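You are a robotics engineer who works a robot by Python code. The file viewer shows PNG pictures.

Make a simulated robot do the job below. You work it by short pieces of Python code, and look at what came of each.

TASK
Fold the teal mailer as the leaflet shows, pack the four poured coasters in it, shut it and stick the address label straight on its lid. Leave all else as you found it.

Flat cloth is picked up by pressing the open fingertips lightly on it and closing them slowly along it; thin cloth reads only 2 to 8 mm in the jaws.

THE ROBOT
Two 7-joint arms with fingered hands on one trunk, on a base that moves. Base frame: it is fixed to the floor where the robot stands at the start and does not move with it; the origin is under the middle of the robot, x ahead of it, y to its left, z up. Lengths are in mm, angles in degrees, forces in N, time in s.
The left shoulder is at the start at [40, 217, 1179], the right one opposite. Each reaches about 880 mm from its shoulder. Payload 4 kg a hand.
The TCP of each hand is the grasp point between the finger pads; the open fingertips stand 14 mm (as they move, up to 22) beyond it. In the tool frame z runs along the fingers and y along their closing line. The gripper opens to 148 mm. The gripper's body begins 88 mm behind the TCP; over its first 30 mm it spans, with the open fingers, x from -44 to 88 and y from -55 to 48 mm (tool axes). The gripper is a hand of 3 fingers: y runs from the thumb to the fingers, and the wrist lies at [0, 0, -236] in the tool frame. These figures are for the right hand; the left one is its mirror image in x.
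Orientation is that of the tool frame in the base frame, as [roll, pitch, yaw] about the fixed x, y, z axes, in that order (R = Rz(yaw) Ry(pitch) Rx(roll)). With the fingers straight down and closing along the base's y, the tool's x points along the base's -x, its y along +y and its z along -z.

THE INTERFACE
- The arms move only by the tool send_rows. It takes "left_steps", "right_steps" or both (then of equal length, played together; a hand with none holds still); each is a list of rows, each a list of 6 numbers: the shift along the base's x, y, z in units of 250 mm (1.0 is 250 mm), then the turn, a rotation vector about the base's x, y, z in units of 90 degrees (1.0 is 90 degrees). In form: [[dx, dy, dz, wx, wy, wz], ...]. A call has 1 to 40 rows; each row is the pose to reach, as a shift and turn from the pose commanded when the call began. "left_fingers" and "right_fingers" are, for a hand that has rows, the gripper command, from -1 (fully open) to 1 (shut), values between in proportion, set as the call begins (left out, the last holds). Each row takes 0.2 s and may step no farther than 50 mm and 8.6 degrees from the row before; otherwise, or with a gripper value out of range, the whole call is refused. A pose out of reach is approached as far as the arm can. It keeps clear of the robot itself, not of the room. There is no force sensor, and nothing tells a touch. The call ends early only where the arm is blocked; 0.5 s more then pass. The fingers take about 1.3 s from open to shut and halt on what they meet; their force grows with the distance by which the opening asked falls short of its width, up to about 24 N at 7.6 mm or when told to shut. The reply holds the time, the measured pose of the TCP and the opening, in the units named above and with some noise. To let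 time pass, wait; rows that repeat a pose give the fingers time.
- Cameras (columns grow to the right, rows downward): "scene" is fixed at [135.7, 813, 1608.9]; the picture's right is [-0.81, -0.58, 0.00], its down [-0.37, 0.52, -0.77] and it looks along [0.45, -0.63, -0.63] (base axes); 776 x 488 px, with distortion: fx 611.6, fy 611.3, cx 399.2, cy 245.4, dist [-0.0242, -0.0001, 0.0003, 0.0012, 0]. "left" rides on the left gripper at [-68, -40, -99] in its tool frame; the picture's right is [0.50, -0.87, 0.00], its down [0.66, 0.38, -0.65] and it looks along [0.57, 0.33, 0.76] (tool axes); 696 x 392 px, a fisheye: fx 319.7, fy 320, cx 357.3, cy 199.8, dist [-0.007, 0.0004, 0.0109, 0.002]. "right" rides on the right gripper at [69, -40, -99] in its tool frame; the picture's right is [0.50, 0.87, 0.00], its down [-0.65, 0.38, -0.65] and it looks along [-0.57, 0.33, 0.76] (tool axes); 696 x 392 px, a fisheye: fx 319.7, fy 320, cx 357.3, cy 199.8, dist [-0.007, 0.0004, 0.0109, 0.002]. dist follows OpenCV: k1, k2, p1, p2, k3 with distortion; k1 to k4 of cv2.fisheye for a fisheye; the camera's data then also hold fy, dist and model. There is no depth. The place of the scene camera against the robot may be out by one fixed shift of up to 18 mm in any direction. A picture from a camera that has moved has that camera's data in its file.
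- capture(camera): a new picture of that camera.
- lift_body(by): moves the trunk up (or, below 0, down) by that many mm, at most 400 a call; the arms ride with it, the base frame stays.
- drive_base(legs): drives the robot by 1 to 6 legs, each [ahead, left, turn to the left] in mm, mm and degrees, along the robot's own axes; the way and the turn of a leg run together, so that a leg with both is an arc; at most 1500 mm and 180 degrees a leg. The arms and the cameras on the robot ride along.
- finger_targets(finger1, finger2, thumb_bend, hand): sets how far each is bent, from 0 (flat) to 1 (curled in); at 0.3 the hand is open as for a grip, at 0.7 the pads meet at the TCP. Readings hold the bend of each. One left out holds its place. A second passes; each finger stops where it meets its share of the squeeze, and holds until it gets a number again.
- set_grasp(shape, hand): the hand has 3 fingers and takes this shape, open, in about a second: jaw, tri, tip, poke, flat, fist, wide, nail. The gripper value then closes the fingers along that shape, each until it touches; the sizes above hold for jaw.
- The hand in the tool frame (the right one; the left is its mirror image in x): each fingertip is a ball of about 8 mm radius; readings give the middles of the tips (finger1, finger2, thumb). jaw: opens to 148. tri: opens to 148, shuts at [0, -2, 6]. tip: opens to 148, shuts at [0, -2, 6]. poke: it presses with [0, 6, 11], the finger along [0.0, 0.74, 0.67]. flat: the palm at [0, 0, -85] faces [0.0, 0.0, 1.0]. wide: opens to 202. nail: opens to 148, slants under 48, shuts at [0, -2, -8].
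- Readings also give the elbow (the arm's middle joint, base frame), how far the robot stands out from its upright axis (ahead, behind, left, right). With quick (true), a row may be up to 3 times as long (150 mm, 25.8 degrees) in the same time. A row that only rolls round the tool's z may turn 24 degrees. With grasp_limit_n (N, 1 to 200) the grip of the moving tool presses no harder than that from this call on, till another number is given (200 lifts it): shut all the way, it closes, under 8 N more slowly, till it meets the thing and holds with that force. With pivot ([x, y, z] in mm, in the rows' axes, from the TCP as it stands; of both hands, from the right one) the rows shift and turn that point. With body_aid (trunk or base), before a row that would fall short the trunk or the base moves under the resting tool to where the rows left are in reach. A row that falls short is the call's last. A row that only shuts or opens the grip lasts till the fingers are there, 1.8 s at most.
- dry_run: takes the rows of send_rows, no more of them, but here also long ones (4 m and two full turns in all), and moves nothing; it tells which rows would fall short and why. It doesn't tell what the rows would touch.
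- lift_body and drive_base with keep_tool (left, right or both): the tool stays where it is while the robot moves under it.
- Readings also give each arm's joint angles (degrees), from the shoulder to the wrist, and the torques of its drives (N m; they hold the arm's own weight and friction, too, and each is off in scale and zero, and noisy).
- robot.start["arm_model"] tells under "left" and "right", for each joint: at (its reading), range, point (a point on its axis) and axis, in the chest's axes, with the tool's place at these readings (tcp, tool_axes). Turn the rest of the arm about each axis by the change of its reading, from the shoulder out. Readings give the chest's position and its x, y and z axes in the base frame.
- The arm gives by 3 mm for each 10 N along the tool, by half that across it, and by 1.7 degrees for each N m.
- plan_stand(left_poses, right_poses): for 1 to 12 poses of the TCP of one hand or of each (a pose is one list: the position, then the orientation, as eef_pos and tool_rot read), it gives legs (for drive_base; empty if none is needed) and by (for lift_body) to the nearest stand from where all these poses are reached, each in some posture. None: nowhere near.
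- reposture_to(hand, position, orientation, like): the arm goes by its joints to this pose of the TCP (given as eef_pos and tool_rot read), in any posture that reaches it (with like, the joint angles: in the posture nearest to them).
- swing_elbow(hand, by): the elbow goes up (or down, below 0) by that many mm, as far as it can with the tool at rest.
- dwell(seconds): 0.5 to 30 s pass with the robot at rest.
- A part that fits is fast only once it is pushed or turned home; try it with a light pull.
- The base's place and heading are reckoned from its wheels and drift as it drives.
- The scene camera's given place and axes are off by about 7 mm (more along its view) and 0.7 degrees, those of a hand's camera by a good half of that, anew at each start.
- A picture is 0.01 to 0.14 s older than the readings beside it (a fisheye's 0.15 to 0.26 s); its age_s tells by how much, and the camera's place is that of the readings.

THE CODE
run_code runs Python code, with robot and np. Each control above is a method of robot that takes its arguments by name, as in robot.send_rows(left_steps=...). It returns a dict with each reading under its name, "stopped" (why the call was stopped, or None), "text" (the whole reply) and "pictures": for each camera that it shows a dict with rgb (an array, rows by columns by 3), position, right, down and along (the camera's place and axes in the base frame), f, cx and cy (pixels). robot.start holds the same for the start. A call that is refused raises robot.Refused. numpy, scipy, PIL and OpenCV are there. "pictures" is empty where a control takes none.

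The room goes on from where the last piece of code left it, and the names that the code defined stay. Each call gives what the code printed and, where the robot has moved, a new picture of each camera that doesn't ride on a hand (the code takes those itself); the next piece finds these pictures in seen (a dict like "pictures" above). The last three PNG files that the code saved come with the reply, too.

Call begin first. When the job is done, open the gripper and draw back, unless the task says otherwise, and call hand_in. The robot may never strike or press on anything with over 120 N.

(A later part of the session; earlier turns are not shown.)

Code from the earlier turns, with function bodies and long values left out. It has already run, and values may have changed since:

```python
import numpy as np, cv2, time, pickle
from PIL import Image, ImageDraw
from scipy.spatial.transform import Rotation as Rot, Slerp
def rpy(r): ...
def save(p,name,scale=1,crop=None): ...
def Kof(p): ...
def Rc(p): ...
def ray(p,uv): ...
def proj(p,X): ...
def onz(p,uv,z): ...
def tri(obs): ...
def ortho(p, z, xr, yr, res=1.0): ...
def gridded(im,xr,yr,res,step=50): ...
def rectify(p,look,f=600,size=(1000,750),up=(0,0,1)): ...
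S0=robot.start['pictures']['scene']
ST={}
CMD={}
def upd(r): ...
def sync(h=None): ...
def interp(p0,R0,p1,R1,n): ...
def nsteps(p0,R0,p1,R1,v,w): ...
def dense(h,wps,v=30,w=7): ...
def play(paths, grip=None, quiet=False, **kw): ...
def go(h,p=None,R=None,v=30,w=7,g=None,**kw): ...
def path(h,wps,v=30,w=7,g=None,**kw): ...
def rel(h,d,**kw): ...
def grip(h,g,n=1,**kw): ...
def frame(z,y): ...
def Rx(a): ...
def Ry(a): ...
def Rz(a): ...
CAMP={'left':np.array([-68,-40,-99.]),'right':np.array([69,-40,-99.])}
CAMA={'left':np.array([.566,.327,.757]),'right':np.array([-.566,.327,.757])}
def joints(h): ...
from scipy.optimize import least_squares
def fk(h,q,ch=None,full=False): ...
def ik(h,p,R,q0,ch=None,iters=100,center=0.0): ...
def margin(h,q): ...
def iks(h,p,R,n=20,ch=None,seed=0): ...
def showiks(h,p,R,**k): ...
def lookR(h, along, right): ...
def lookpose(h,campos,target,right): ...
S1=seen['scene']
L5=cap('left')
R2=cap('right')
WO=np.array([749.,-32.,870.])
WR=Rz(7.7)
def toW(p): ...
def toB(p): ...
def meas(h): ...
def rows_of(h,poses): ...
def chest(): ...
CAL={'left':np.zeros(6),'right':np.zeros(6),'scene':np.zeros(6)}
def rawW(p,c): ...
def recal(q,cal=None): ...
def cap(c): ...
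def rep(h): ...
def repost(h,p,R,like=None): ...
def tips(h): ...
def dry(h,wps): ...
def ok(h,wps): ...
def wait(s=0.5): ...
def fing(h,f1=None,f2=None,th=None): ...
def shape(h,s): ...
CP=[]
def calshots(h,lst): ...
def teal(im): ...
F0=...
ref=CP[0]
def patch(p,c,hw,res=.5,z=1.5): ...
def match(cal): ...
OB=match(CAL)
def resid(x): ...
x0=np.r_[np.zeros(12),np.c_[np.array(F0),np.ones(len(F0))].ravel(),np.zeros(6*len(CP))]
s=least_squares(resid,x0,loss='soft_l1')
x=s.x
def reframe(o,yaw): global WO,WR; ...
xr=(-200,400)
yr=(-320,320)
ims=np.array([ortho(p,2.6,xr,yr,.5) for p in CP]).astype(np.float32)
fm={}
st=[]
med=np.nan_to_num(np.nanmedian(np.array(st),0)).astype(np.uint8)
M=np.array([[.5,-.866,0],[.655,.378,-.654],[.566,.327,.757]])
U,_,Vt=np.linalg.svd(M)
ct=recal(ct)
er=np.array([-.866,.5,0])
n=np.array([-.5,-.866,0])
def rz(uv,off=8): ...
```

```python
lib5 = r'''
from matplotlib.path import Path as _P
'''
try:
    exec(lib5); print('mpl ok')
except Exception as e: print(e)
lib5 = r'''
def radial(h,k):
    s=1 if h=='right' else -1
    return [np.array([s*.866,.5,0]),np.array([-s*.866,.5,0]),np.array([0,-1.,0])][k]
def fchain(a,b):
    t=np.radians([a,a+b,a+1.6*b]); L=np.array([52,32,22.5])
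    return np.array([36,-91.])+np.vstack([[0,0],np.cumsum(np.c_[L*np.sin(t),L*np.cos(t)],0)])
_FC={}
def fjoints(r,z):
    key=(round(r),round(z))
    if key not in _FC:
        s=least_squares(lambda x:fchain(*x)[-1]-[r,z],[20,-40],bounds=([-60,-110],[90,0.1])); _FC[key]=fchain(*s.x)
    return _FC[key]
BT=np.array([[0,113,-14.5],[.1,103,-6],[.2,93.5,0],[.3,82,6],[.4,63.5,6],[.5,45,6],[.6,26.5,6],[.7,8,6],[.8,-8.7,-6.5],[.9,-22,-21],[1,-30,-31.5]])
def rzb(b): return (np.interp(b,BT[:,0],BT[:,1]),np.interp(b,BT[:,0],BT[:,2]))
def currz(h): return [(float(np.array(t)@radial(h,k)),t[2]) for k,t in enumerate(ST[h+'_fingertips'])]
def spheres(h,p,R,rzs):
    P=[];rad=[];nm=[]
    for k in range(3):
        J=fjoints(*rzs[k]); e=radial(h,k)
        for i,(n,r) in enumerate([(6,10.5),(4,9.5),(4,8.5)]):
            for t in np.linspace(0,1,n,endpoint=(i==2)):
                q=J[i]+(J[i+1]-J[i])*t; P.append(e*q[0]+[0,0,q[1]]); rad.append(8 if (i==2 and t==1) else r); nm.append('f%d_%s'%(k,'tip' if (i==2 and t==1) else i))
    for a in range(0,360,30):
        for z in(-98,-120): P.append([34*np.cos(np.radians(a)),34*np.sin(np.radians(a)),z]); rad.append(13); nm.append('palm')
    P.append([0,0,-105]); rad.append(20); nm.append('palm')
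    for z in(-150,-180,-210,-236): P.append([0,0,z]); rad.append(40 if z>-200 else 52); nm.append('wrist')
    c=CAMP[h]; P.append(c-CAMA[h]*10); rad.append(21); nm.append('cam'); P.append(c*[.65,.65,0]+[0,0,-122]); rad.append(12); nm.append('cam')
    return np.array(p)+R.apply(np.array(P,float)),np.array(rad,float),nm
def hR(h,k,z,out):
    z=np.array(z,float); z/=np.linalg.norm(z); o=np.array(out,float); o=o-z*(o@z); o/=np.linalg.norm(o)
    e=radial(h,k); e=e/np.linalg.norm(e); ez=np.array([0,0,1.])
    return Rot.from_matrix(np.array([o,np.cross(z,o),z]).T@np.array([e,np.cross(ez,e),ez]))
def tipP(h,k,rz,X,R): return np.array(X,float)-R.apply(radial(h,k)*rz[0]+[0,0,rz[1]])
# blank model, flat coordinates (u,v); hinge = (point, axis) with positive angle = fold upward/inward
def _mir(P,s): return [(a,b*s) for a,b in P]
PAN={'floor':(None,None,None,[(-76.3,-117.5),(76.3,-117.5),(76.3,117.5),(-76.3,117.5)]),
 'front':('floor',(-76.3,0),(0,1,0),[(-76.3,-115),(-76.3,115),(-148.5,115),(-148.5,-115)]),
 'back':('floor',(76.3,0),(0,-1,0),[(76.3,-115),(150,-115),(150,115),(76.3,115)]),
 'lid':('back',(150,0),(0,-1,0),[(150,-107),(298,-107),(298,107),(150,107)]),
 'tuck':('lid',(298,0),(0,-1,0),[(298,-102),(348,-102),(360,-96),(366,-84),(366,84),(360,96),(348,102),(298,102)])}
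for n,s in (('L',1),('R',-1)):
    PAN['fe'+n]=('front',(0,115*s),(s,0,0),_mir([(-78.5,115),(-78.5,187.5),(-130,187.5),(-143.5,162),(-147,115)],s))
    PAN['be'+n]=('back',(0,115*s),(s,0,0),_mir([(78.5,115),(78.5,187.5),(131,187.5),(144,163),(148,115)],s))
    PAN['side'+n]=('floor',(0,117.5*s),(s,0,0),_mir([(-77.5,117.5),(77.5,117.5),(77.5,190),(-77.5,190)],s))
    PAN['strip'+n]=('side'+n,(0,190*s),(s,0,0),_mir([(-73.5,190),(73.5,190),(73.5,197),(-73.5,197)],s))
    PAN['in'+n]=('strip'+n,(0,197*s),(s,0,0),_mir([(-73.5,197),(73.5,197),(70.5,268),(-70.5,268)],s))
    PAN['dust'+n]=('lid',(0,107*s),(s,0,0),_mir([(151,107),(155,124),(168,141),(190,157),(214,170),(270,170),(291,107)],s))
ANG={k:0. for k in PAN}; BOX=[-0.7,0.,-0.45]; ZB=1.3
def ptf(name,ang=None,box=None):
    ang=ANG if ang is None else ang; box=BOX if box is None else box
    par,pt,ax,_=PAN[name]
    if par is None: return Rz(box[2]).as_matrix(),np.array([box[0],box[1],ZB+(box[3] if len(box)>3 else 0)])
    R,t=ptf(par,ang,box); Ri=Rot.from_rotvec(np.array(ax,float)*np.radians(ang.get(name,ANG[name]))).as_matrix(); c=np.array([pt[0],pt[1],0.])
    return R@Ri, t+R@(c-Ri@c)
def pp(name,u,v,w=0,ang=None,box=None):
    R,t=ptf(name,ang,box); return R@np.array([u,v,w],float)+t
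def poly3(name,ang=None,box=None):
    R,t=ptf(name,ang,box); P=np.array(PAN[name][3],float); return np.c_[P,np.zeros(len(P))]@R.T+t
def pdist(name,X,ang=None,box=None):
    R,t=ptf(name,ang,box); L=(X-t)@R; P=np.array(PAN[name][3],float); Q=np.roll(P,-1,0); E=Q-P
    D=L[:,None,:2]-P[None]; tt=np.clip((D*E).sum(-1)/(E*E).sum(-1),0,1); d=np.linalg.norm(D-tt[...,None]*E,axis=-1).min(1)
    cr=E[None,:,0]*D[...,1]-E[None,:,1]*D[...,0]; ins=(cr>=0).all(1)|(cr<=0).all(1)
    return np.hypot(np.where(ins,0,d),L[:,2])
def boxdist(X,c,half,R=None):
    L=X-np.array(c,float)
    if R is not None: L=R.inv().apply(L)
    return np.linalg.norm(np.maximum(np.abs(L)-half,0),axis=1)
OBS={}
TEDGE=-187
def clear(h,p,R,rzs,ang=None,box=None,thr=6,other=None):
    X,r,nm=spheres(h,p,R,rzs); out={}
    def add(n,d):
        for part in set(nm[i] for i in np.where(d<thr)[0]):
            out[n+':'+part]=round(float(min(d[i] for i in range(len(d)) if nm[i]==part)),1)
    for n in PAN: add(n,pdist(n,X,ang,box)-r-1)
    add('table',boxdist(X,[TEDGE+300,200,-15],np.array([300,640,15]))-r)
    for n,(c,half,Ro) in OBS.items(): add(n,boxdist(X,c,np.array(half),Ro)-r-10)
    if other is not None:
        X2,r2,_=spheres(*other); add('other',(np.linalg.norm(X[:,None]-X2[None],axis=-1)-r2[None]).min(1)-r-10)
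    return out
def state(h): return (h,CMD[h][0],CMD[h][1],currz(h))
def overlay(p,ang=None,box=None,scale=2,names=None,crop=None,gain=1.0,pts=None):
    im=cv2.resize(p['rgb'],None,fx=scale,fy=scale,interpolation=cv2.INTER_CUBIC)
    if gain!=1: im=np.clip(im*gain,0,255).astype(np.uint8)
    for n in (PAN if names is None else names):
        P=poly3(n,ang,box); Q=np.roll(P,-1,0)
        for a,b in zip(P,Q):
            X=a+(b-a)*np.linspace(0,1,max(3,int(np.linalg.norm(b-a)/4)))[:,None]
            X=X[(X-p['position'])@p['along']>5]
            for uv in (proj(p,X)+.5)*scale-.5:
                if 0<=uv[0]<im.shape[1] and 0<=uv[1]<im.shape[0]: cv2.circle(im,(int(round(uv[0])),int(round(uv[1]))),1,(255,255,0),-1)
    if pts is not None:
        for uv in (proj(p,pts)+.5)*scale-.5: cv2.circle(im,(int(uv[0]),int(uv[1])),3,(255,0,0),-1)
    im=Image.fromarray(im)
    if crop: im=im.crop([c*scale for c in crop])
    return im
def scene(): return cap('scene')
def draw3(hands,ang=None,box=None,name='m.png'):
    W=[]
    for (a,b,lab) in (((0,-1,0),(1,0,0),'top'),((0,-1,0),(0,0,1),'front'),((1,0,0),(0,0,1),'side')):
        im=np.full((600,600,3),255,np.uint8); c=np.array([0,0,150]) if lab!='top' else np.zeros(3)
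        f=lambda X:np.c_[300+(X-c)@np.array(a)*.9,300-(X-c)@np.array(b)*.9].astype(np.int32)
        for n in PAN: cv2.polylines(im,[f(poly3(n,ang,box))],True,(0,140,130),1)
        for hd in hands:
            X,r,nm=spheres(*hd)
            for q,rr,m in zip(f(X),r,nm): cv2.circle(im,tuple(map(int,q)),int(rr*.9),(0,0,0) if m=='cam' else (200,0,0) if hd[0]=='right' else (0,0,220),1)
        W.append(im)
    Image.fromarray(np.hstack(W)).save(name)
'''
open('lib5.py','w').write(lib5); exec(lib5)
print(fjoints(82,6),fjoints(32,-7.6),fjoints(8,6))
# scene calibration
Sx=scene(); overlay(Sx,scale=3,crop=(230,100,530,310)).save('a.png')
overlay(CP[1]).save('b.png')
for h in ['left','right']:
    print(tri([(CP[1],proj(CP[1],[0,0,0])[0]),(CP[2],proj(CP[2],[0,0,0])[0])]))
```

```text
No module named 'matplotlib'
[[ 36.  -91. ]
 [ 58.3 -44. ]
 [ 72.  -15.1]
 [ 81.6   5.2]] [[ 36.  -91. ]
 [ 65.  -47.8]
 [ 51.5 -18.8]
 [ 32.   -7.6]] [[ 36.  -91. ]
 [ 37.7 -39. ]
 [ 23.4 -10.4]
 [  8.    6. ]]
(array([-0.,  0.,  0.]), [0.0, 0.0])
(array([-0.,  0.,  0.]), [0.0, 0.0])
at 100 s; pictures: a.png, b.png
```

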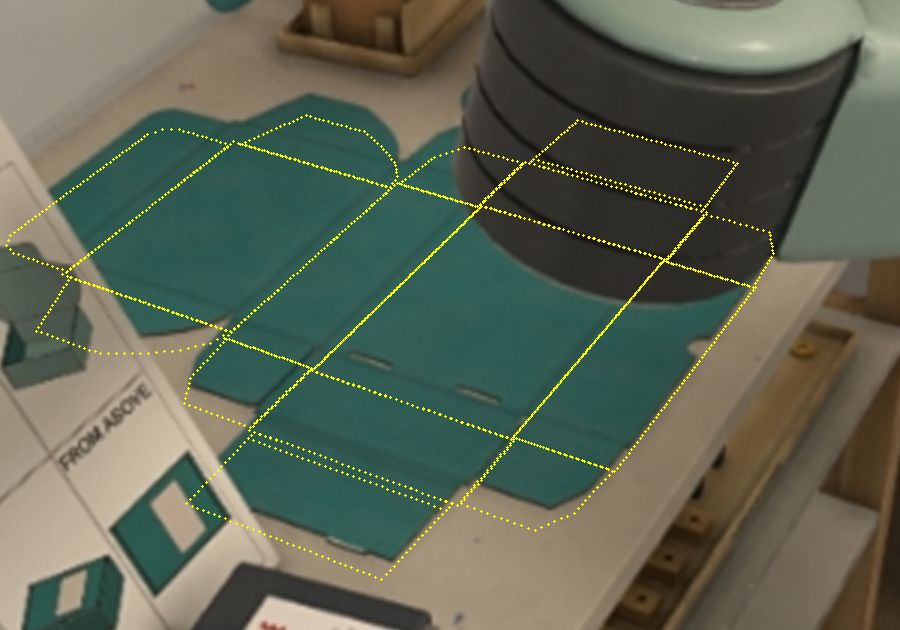

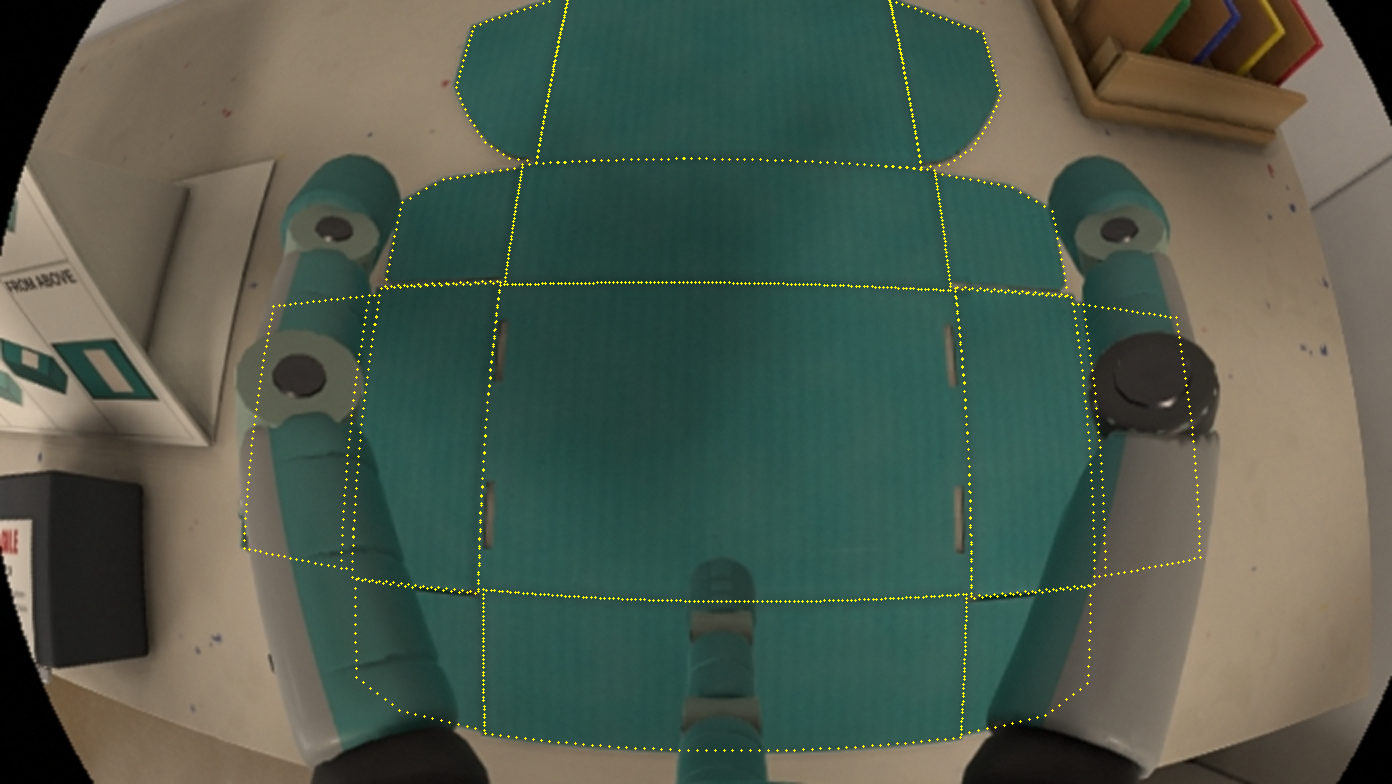

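```python
S1w=rawW(S1,'scene')
px=np.array([(495,720),(638,766),(705,500),(835,536),(838,838),(522,988),(996,417),(412,366),(1025,582),(736,917),(253,752)])/4+[230,40]-.375
X=[pp('floor',40,111.5,1),pp('floor',-40,111.5,1),pp('floor',40,-111.5,1),pp('floor',-40,-111.5,1),pp('floor',-148.5,115),pp('floor',-70.5,268),pp('floor',-70.5,-268),pp('floor',270,-170),pp('floor',-148.5,-115),pp('floor',-130,187.5),pp('floor',131,187.5)]
f=lambda k:np.r_[(proj(recal(S1w,{'scene':k}),X)-px).ravel()/.6,k/np.array([12,12,12,.6,.6,.6])]
s=least_squares(f,np.zeros(6)); CAL['scene']=s.x; print(s.x, f(s.x))
S1w=recal(S1w); S0w=rawW(S0,'scene')
L5w=rawW(L5,'left'); R2w=rawW(R2,'right')
print('leaf top R',tri([(S0w,(455/2,269/2)),(L5w,(430/2,118/2))]))
print('leaf bot R',onz(L5w,[(478/2,496/2),(493/2,284/2)],2))
print('printer',tri([(S0w,(622/2,576/2)),(CP[1],(52/2,471/2))]), onz(CP[1],[(143/2,485/2),(148/2,655/2)],0), onz(S0w,[(687/2,782/2),(560/2,742/2)],0))
print('rack',onz(R2w,[(602/2,153/2),(804/2,152/2)],0))
print('table',onz(R2w,[(863/2,597/2),(818/2,17/2)],0),onz(L5w,[(600/2,105/2),(500/2,713/2)],0))
save(CP[-1],'a.png',2); save(CP[6],'b.png',2)
```

```text
[-1.9  4.8 20.1  0.5  0.3 -1. ] [-0.1 -0.4 -0.4 -0.6 -0.4  0.2 -0.  -0.   0.4 -0.7  1.4 -0.4  0.6  0.3 -0.  -0.8 -0.2  1.3 -1.6  0.3  0.3  1.  -0.2  0.4  1.7  0.8  0.5 -1.6]
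leaf top R (array([135.7, 298.7, 264.1]), [0.2, 0.2])
leaf bot R [[-11.2 302.2   2. ]
 [179.6 299.3   2. ]]
printer (array([-41.6, 369.5,  72.8]), [0.7, 0.7]) [[ -40.5  369.     0. ]
 [-148.   358.8    0. ]] [[-157.   469.9    0. ]
 [ -52.   482.1    0. ]]
rack [[ 209.9 -234.     0. ]
 [ 220.7 -425.3    0. ]]
table [[-190.6 -452.9    0. ]
 [ 408.8 -460.3    0. ]] [[ 407.5  207.6    0. ]
 [-184.5  289.4    0. ]]
at 100 s; pictures: a.png, b.png
```

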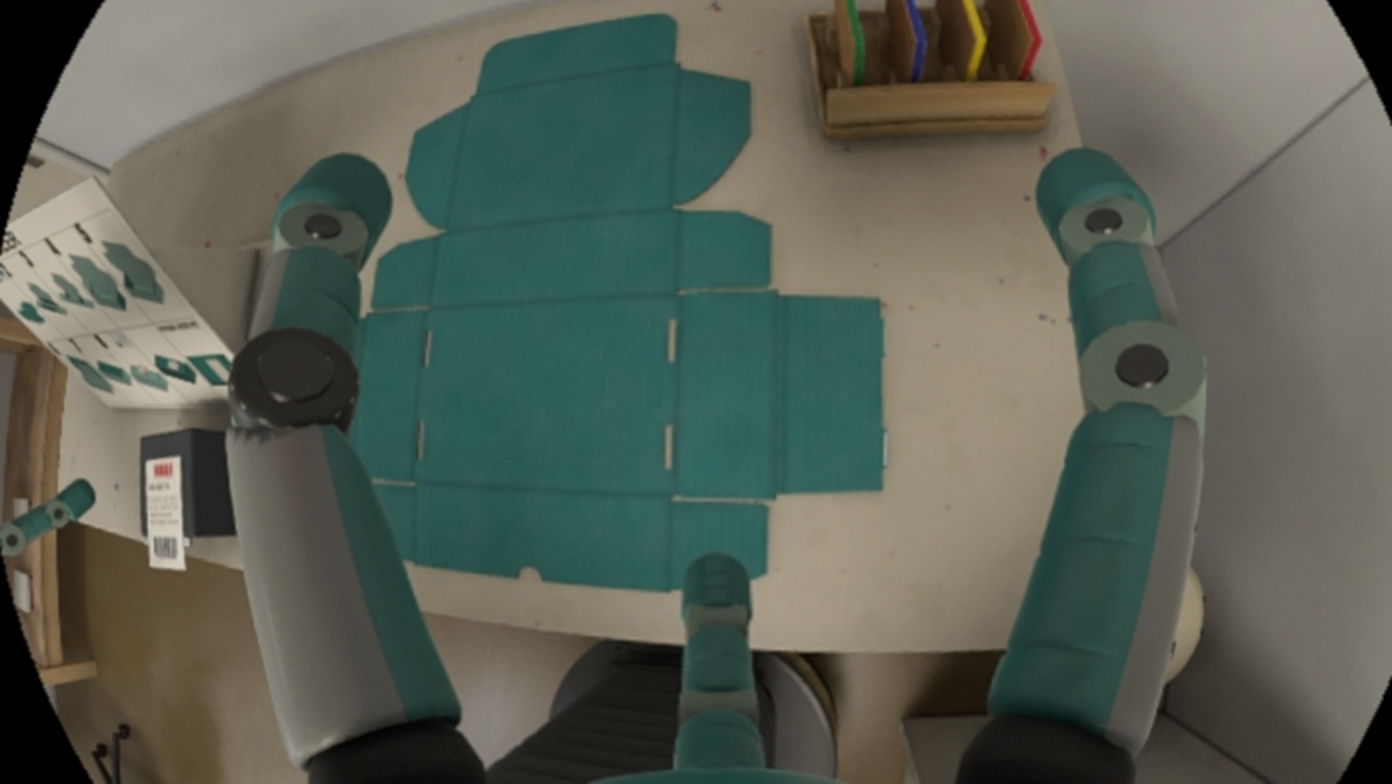

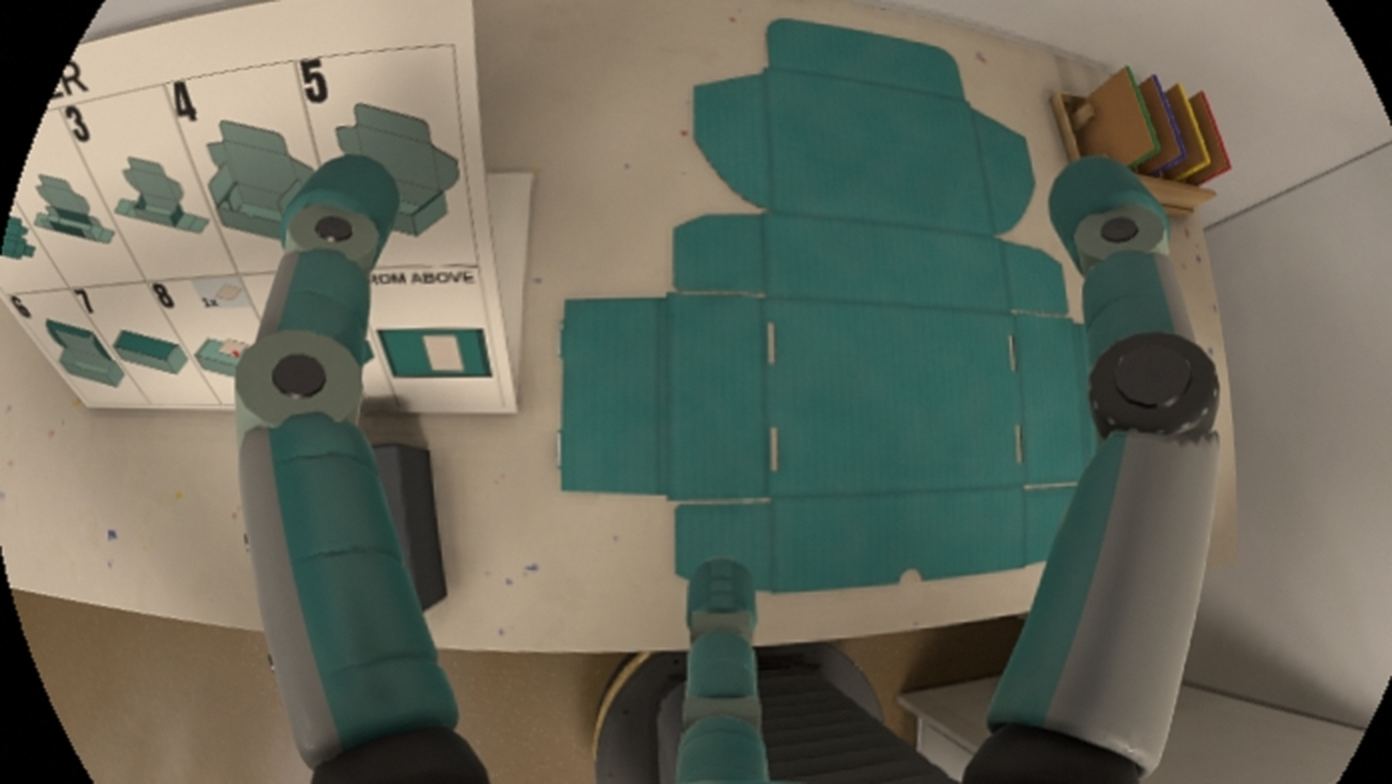

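```python
OBS['leaflet']=([62,515,132],[3,216,152],Ry(29)); OBS['leafbase']=([85,515,3],[96,216,3],None)
OBS['printer']=([-115,420,40],[85,62,40],None); OBS['rack']=([285,-330,60],[75,97,62],None); OBS['wall']=([470,0,300],[55,1500,1000],None)
SH=[(8,6)]*3
RL=hR('left',1,[.25,-.42,-.87],[-1,-.6,0])
def lowtip(h,R,rzs): 
    T=np.array([R.apply(radial(h,k)*rzs[k][0]+[0,0,rzs[k][1]]) for k in range(3)]); return T[T[:,2].argmin()]
pL=np.array([25,70,8+2.6])-lowtip('left',RL,SH)
print(pL,clear('left',pL,RL,SH,thr=12))
print(dry('left',[([20,120,200],RL),(pL+[0,0,30],RL),(pL,RL)]))
Rr=hR('right',1,[0.1,0.1,-1],[-1,0,0]); HK=[rzb(0),(32,-7.6),rzb(0)]
pr=tipP('right',1,HK[1],[-165,-60,8],Rr); print(pr,clear('right',pr,Rr,HK,thr=12,other=('left',pL,RL,SH)))
print(dry('right',[(pr+[0,0,100],Rr),(pr,Rr)]))
draw3([('left',pL,RL,SH),('right',pr,Rr,HK)])
```

```text
[23.2 65.3 19.2] {'floor:f0_1': 11.2, 'floor:f1_2': 8.0, 'floor:f0_tip': 0.3, 'floor:f0_2': 2.4, 'floor:f1_tip': 3.7, 'floor:f2_tip': 7.1, 'table:f0_tip': 2.6, 'table:f1_2': 10.3, 'table:f0_2': 4.7, 'table:f1_tip': 6.0, 'table:f2_tip': 9.4}
every row is in reach
[-132.4  -59.6    3.6] {'front:f1_tip': 7.7, 'feR:f0_tip': 5.1, 'feR:f0_2': 9.9, 'sideR:f0_tip': 5.0, 'sideR:f0_2': 10.1, 'table:f1_tip': -0.0, 'table:f0_tip': 7.3, 'table:f1_2': 2.6}
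every row is in reach
at 100 s; pictures: scene, m.png
```

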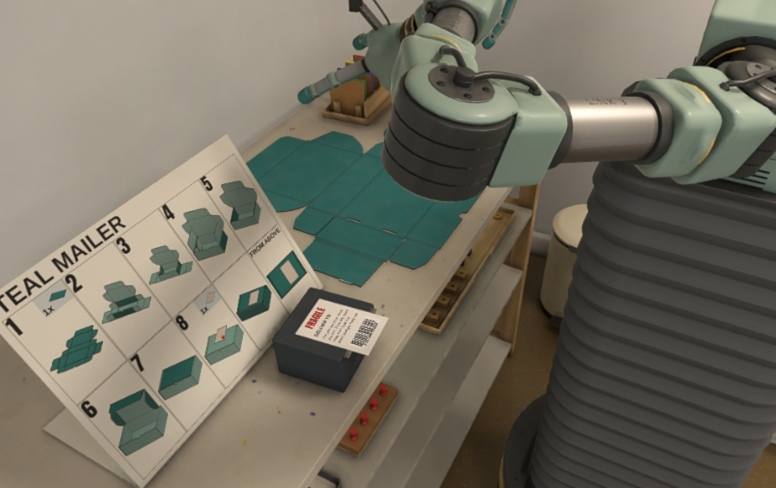

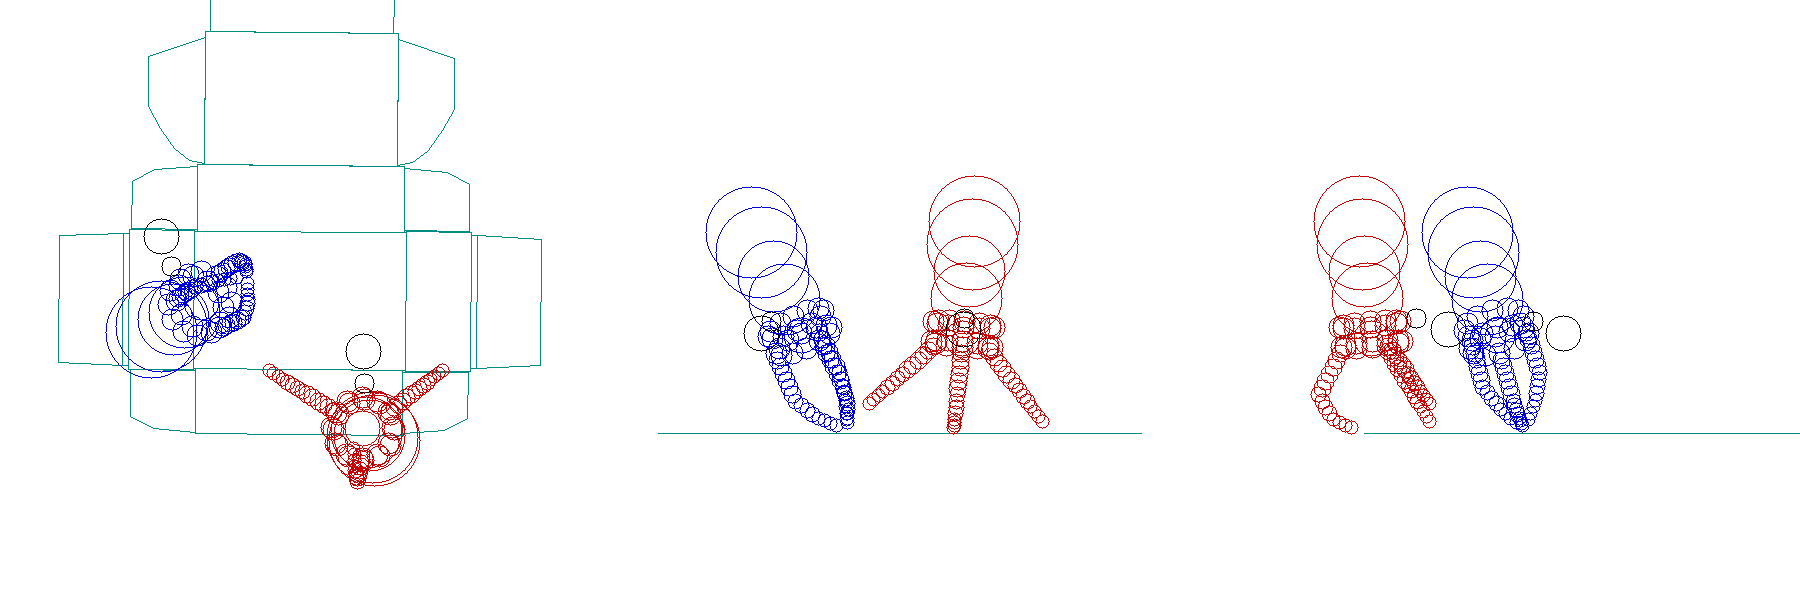

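```python
def tau(h): return np.array(ST[h+'_joint torques'])
def force(h,t0):
    pp_,RR,pts,axs=fk(h,joints(h),None,True); J=np.cross(axs,(pp_-pts)/1000)
    return np.linalg.lstsq(J,-(tau(h)-t0),rcond=None)[0]
path('left',[([20,120,200],RL),(pL+[0,0,25],RL)],g=1)
go('left',pL+[0,0,8],v=5,quiet=True); t0=tau('left')
for dz in [6,4,2,0,-2,-4]:
    go('left',pL+[0,0,dz],quiet=True)
    print(dz,meas('left')[0]-CMD['left'][0],tips('left')[:,2],np.array(currz('left')).ravel(),force('left',t0))
```

```text
left pos [22.1 65.2 45.7] err [-1.1 -0.1  1.5] aerr [ 0.4 -0.1 -0.1] gap 72.1 q [  76.   28.  -96.   82.   96.  -54. -140.] t 103.8
6 [-1.7  0.5  1.9] [17.4 20.5 25.2] [7.1 7.8 8.2 8.  9.3 6.7] [-2.6  1.9  2.7]
4 [-1.7 -0.1  0.2] [15.8 17.  21.8] [5.8 5.9 5.9 7.1 5.8 4.5] [-1.9  1.3  2.1]
2 [-0.2 -0.8  1.1] [14.7 15.9 20.7] [5.8 5.9 5.9 7.1 5.8 4.5] [-0.9  0.4 -0.2]
0 [-0.6 -0.9  1.7] [13.3 14.5 19.3] [5.8 5.9 5.9 7.1 5.8 4.5] [-2.6  2.3  3.9]
-2 [-0.7 -0.7  3.5] [13.1 14.3 19.1] [5.8 5.9 5.9 7.1 5.8 4.5] [-2.4  2.4  4.6]
-4 [-1.1  0.5  5.1] [13.2 14.8 18.7] [5.5 5.8 5.9 6.7 5.8 4.5] [-4.6  2.4  9.8]
at 109 s; pictures: scene
```

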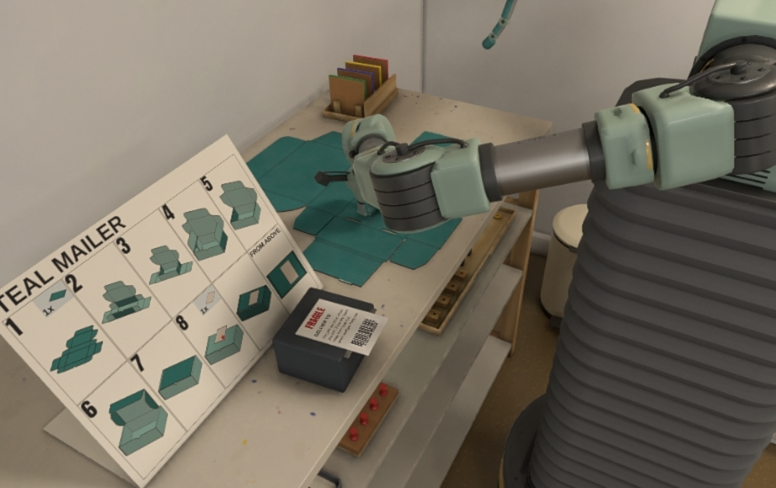

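```python
Rr=hR('right',1,[0.12,0.05,-1],[-1,0,0])
pr=tipP('right',1,HK[1],[-168,-55,10],Rr)
path('right',[(pr+[0,-40,140],Rr)])
shape('right','nail'); grip('right',0.35,n=6); print(currz('right'))
fing('right',f1=0,th=0); wait(1); print(currz('right'),ST['right_bend'])
save(cap('right'),'a.png',2)
```

```text
right pos [-136.9  -95.9  147.8] err [-1.5 -1.   1.5] aerr [-0.1 -0.1  0.1] gap 147.8 q [ 112.   25. -125.  118.  107.  -66. -133.] t 111.4
right pos [-136.3  -95.2  146.5] err [-0.9 -0.4  0.2] aerr [-0.1 -0.1  0.1] gap 48.6 q [ 112.   25. -125.  118.  107.  -66. -133.] t 116.2
[(32.4578, -8.0), (32.1516, -8.0), (32.3, -7.8)]
[(92.2398, -3.8), (32.1516, -8.0), (111.1, -14.8)] [0.21, 0.61, 0.0]
at 119 s; pictures: scene, a.png
```

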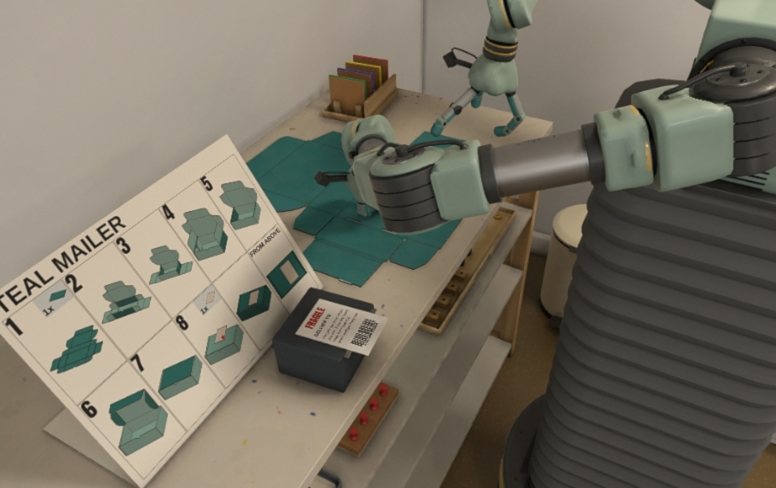

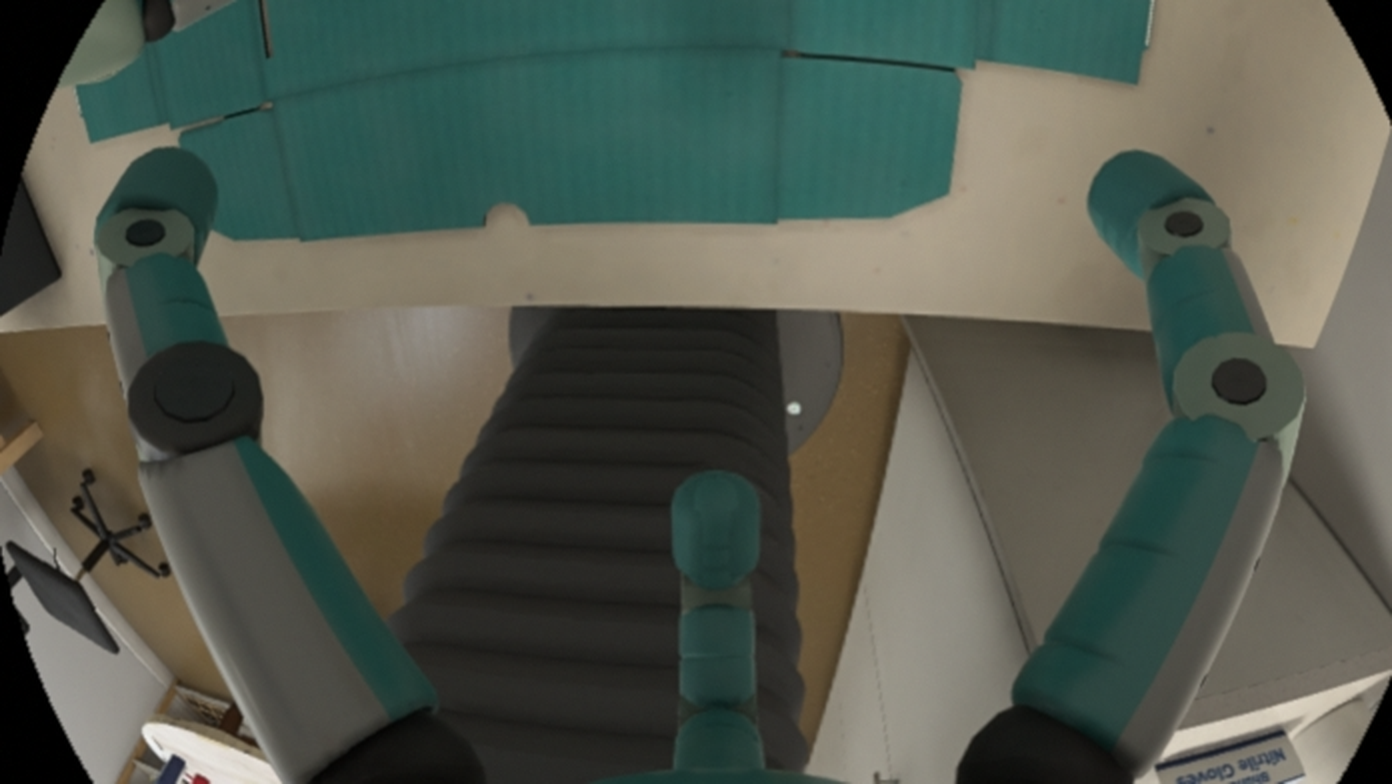

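```python
fing('right',f1=0); wait(1); print(currz('right'),ST['right_bend'])
Rr=hR('right',1,[0.18,0.0,-1],[-1,0,0])
rz_=currz('right')
pr=tipP('right',1,rz_[1],[-170,-55,10],Rr); print(clear('right',pr,Rr,rz_,thr=15,other=state('left')))
path('right',[(pr+[0,0,30],Rr)]); go('right',pr+[0,0,9],v=5,quiet=True); t0=tau('right')
for dz in [6,4,2,0,-1,-2,-3]:
    go('right',pr+[0,0,dz],quiet=True)
    print(dz,meas('right')[0]-CMD['right'][0],tips('right')[1],np.array(currz('right')).ravel(),force('right',t0))
save(cap('right'),'a.png',2)
```

```text
[(110.79579999999999, -11.9), (32.1516, -8.0), (111.1, -14.8)] [0.04, 0.61, 0.0]
{'front:f1_tip': 12.8, 'table:f1_tip': 1.6, 'table:f1_2': 3.7}
right pos [-139.2  -56.2   36.7] err [-2.2 -1.2 -1.1] aerr [ 0.   0.1 -0. ] gap 176.7 q [  96.   15. -128.  112.   87.  -66. -118.] t 122.0
6 [-1.5  0.  -0.3] [-171.5  -55.5   15.7] [110.8 -11.9  32.2  -8.  111.1 -14.8] [ 0.3 -0.5  0.2]
4 [-1.5 -1.2 -1.2] [-171.5  -56.7   12.8] [110.8 -11.9  32.2  -8.  111.1 -14.8] [ 0.4 -0.5  0.8]
2 [-1.1 -0.4  0.6] [-171.1  -56.    12.6] [110.8 -11.9  32.2  -8.  111.1 -14.8] [ 0.4 -0.4  0.3]
0 [-1.  -1.3  0.2] [-171.   -56.8   10.2] [110.8 -11.9  32.2  -8.  111.1 -14.8] [ 0.8  0.2 -0.5]
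-1 [-0.   0.   0.1] [-170.   -55.5    9.1] [110.8 -11.9  32.2  -8.  111.1 -14.8] [ 0.7  0.2 -0.2]
-2 [-0.1 -0.1  0.7] [-170.1  -55.6    8.7] [110.8 -11.9  32.2  -8.  111.1 -14.8] [-0.   0.2  1.4]
-3 [-1.6 -0.4  1.1] [-171.5  -55.3    9.9] [110.8 -11.9  31.8  -9.7 111.1 -14.8] [-0.3 -0.3  3. ]
at 127 s; pictures: scene, a.png
```

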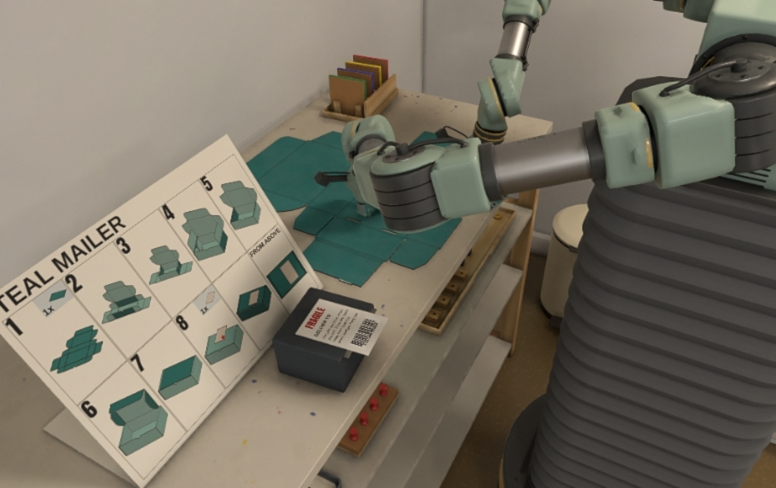

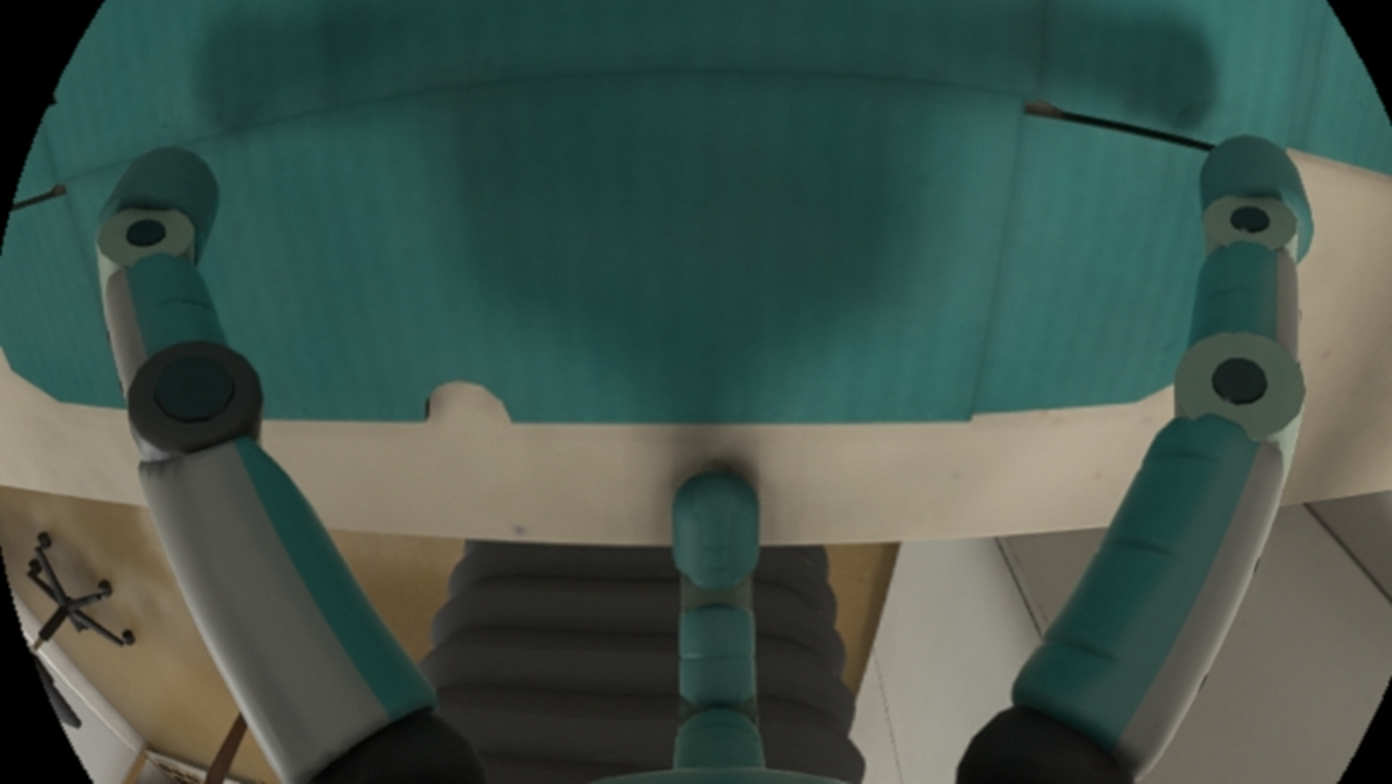

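```python
ims=[]
for du in [10,15,18,21]:
    go('right',pr+[du,0,-2.5],v=4,quiet=True)
    print(du,meas('right')[0]-CMD['right'][0],tips('right')[1],np.array(currz('right'))[1],force('right',t0))
    ims.append(cap('right')['rgb'][130:326,184:532])
Image.fromarray(cv2.resize(np.vstack([np.hstack(ims[:2]),np.hstack(ims[2:])]),None,fx=2,fy=2,interpolation=cv2.INTER_CUBIC)).save('a.png')
```

```text
10 [-0.7 -1.2  0.1] [-161.2  -56.5    7.8] [32.6 -8.1] [-0.8 -1.1  1.9]
15 [-1.  -0.1  0.9] [-156.5  -55.3    8.6] [32.6 -8.1] [-0.8 -0.1  2. ]
18 [-1.1 -0.7  0.9] [-154.7  -55.6    8.6] [33.8 -8.3] [-3.   0.3  1.7]
21 [-2.2 -1.1  1.3] [-153.9  -55.6    8.2] [34.9 -7.6] [-3.6  0.4  1.6]
at 131 s; pictures: scene, a.png
```

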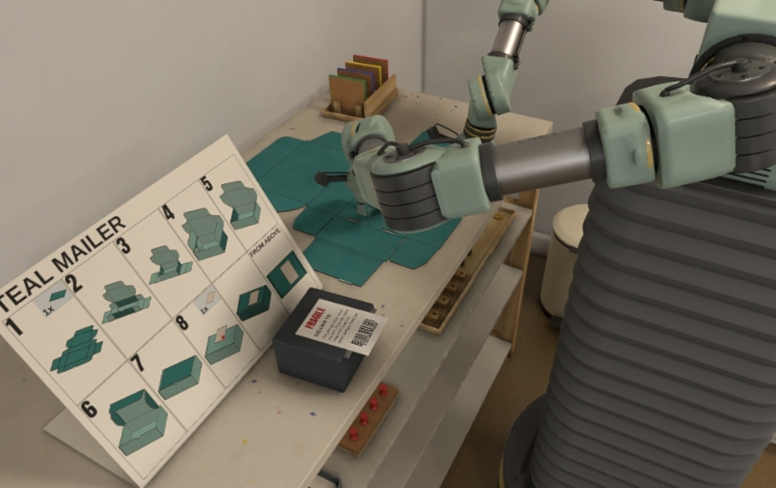

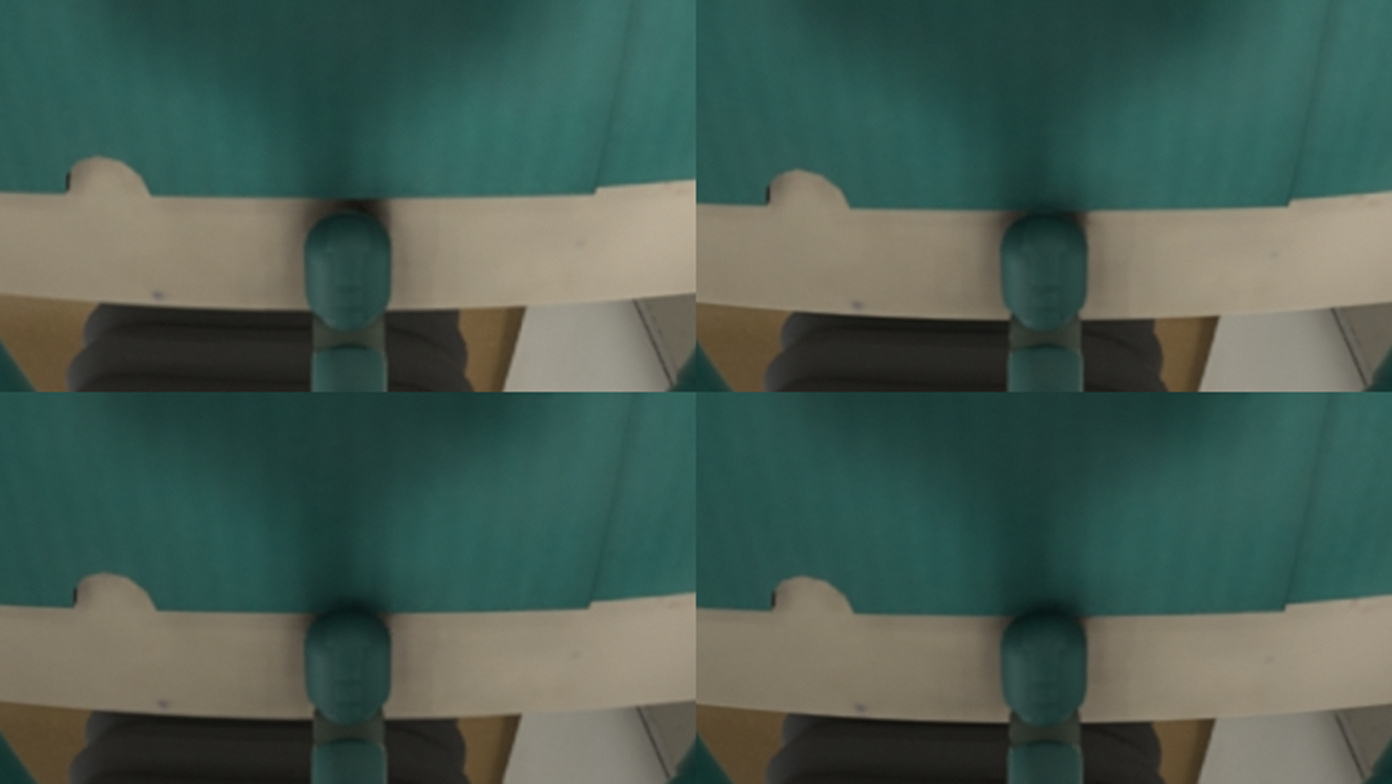

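```python
ims=[]
for du,dz in [(21,1),(21,4),(21.5,8),(22,14)]:
    go('right',pr+[du,0,dz],v=2,quiet=True)
    print(du,meas('right')[0]-CMD['right'][0],tips('right')[1],np.array(currz('right'))[1],force('right',t0))
    c=cap('right'); ims.append(c['rgb'][130:326,184:532])
Image.fromarray(cv2.resize(np.vstack([np.hstack(ims[:2]),np.hstack(ims[2:])]),None,fx=2,fy=2,interpolation=cv2.INTER_CUBIC)).save('a.png')
overlay(c).save('b.png')
```

```text
21 [-0.6 -0.3  0.1] [-152.1  -55.6   10. ] [34.9 -7.2] [-1.3 -0.3 -2.3]
21 [-1.4 -1.1 -2.5] [-154.5  -55.9    9.7] [36.5 -7. ] [-0.5  0.4 -4.3]
21.5 [-0.7 -0.5 -0.9] [-149.2  -55.7   17.3] [32.1 -8.2] [-0.1 -0.3 -1.2]
22 [ 0.3 -0.5 -0.5] [-147.7  -55.7   23.7] [32.1 -8.2] [ 1.1  1.  -3.5]
at 135 s; pictures: scene, a.png, b.png
```

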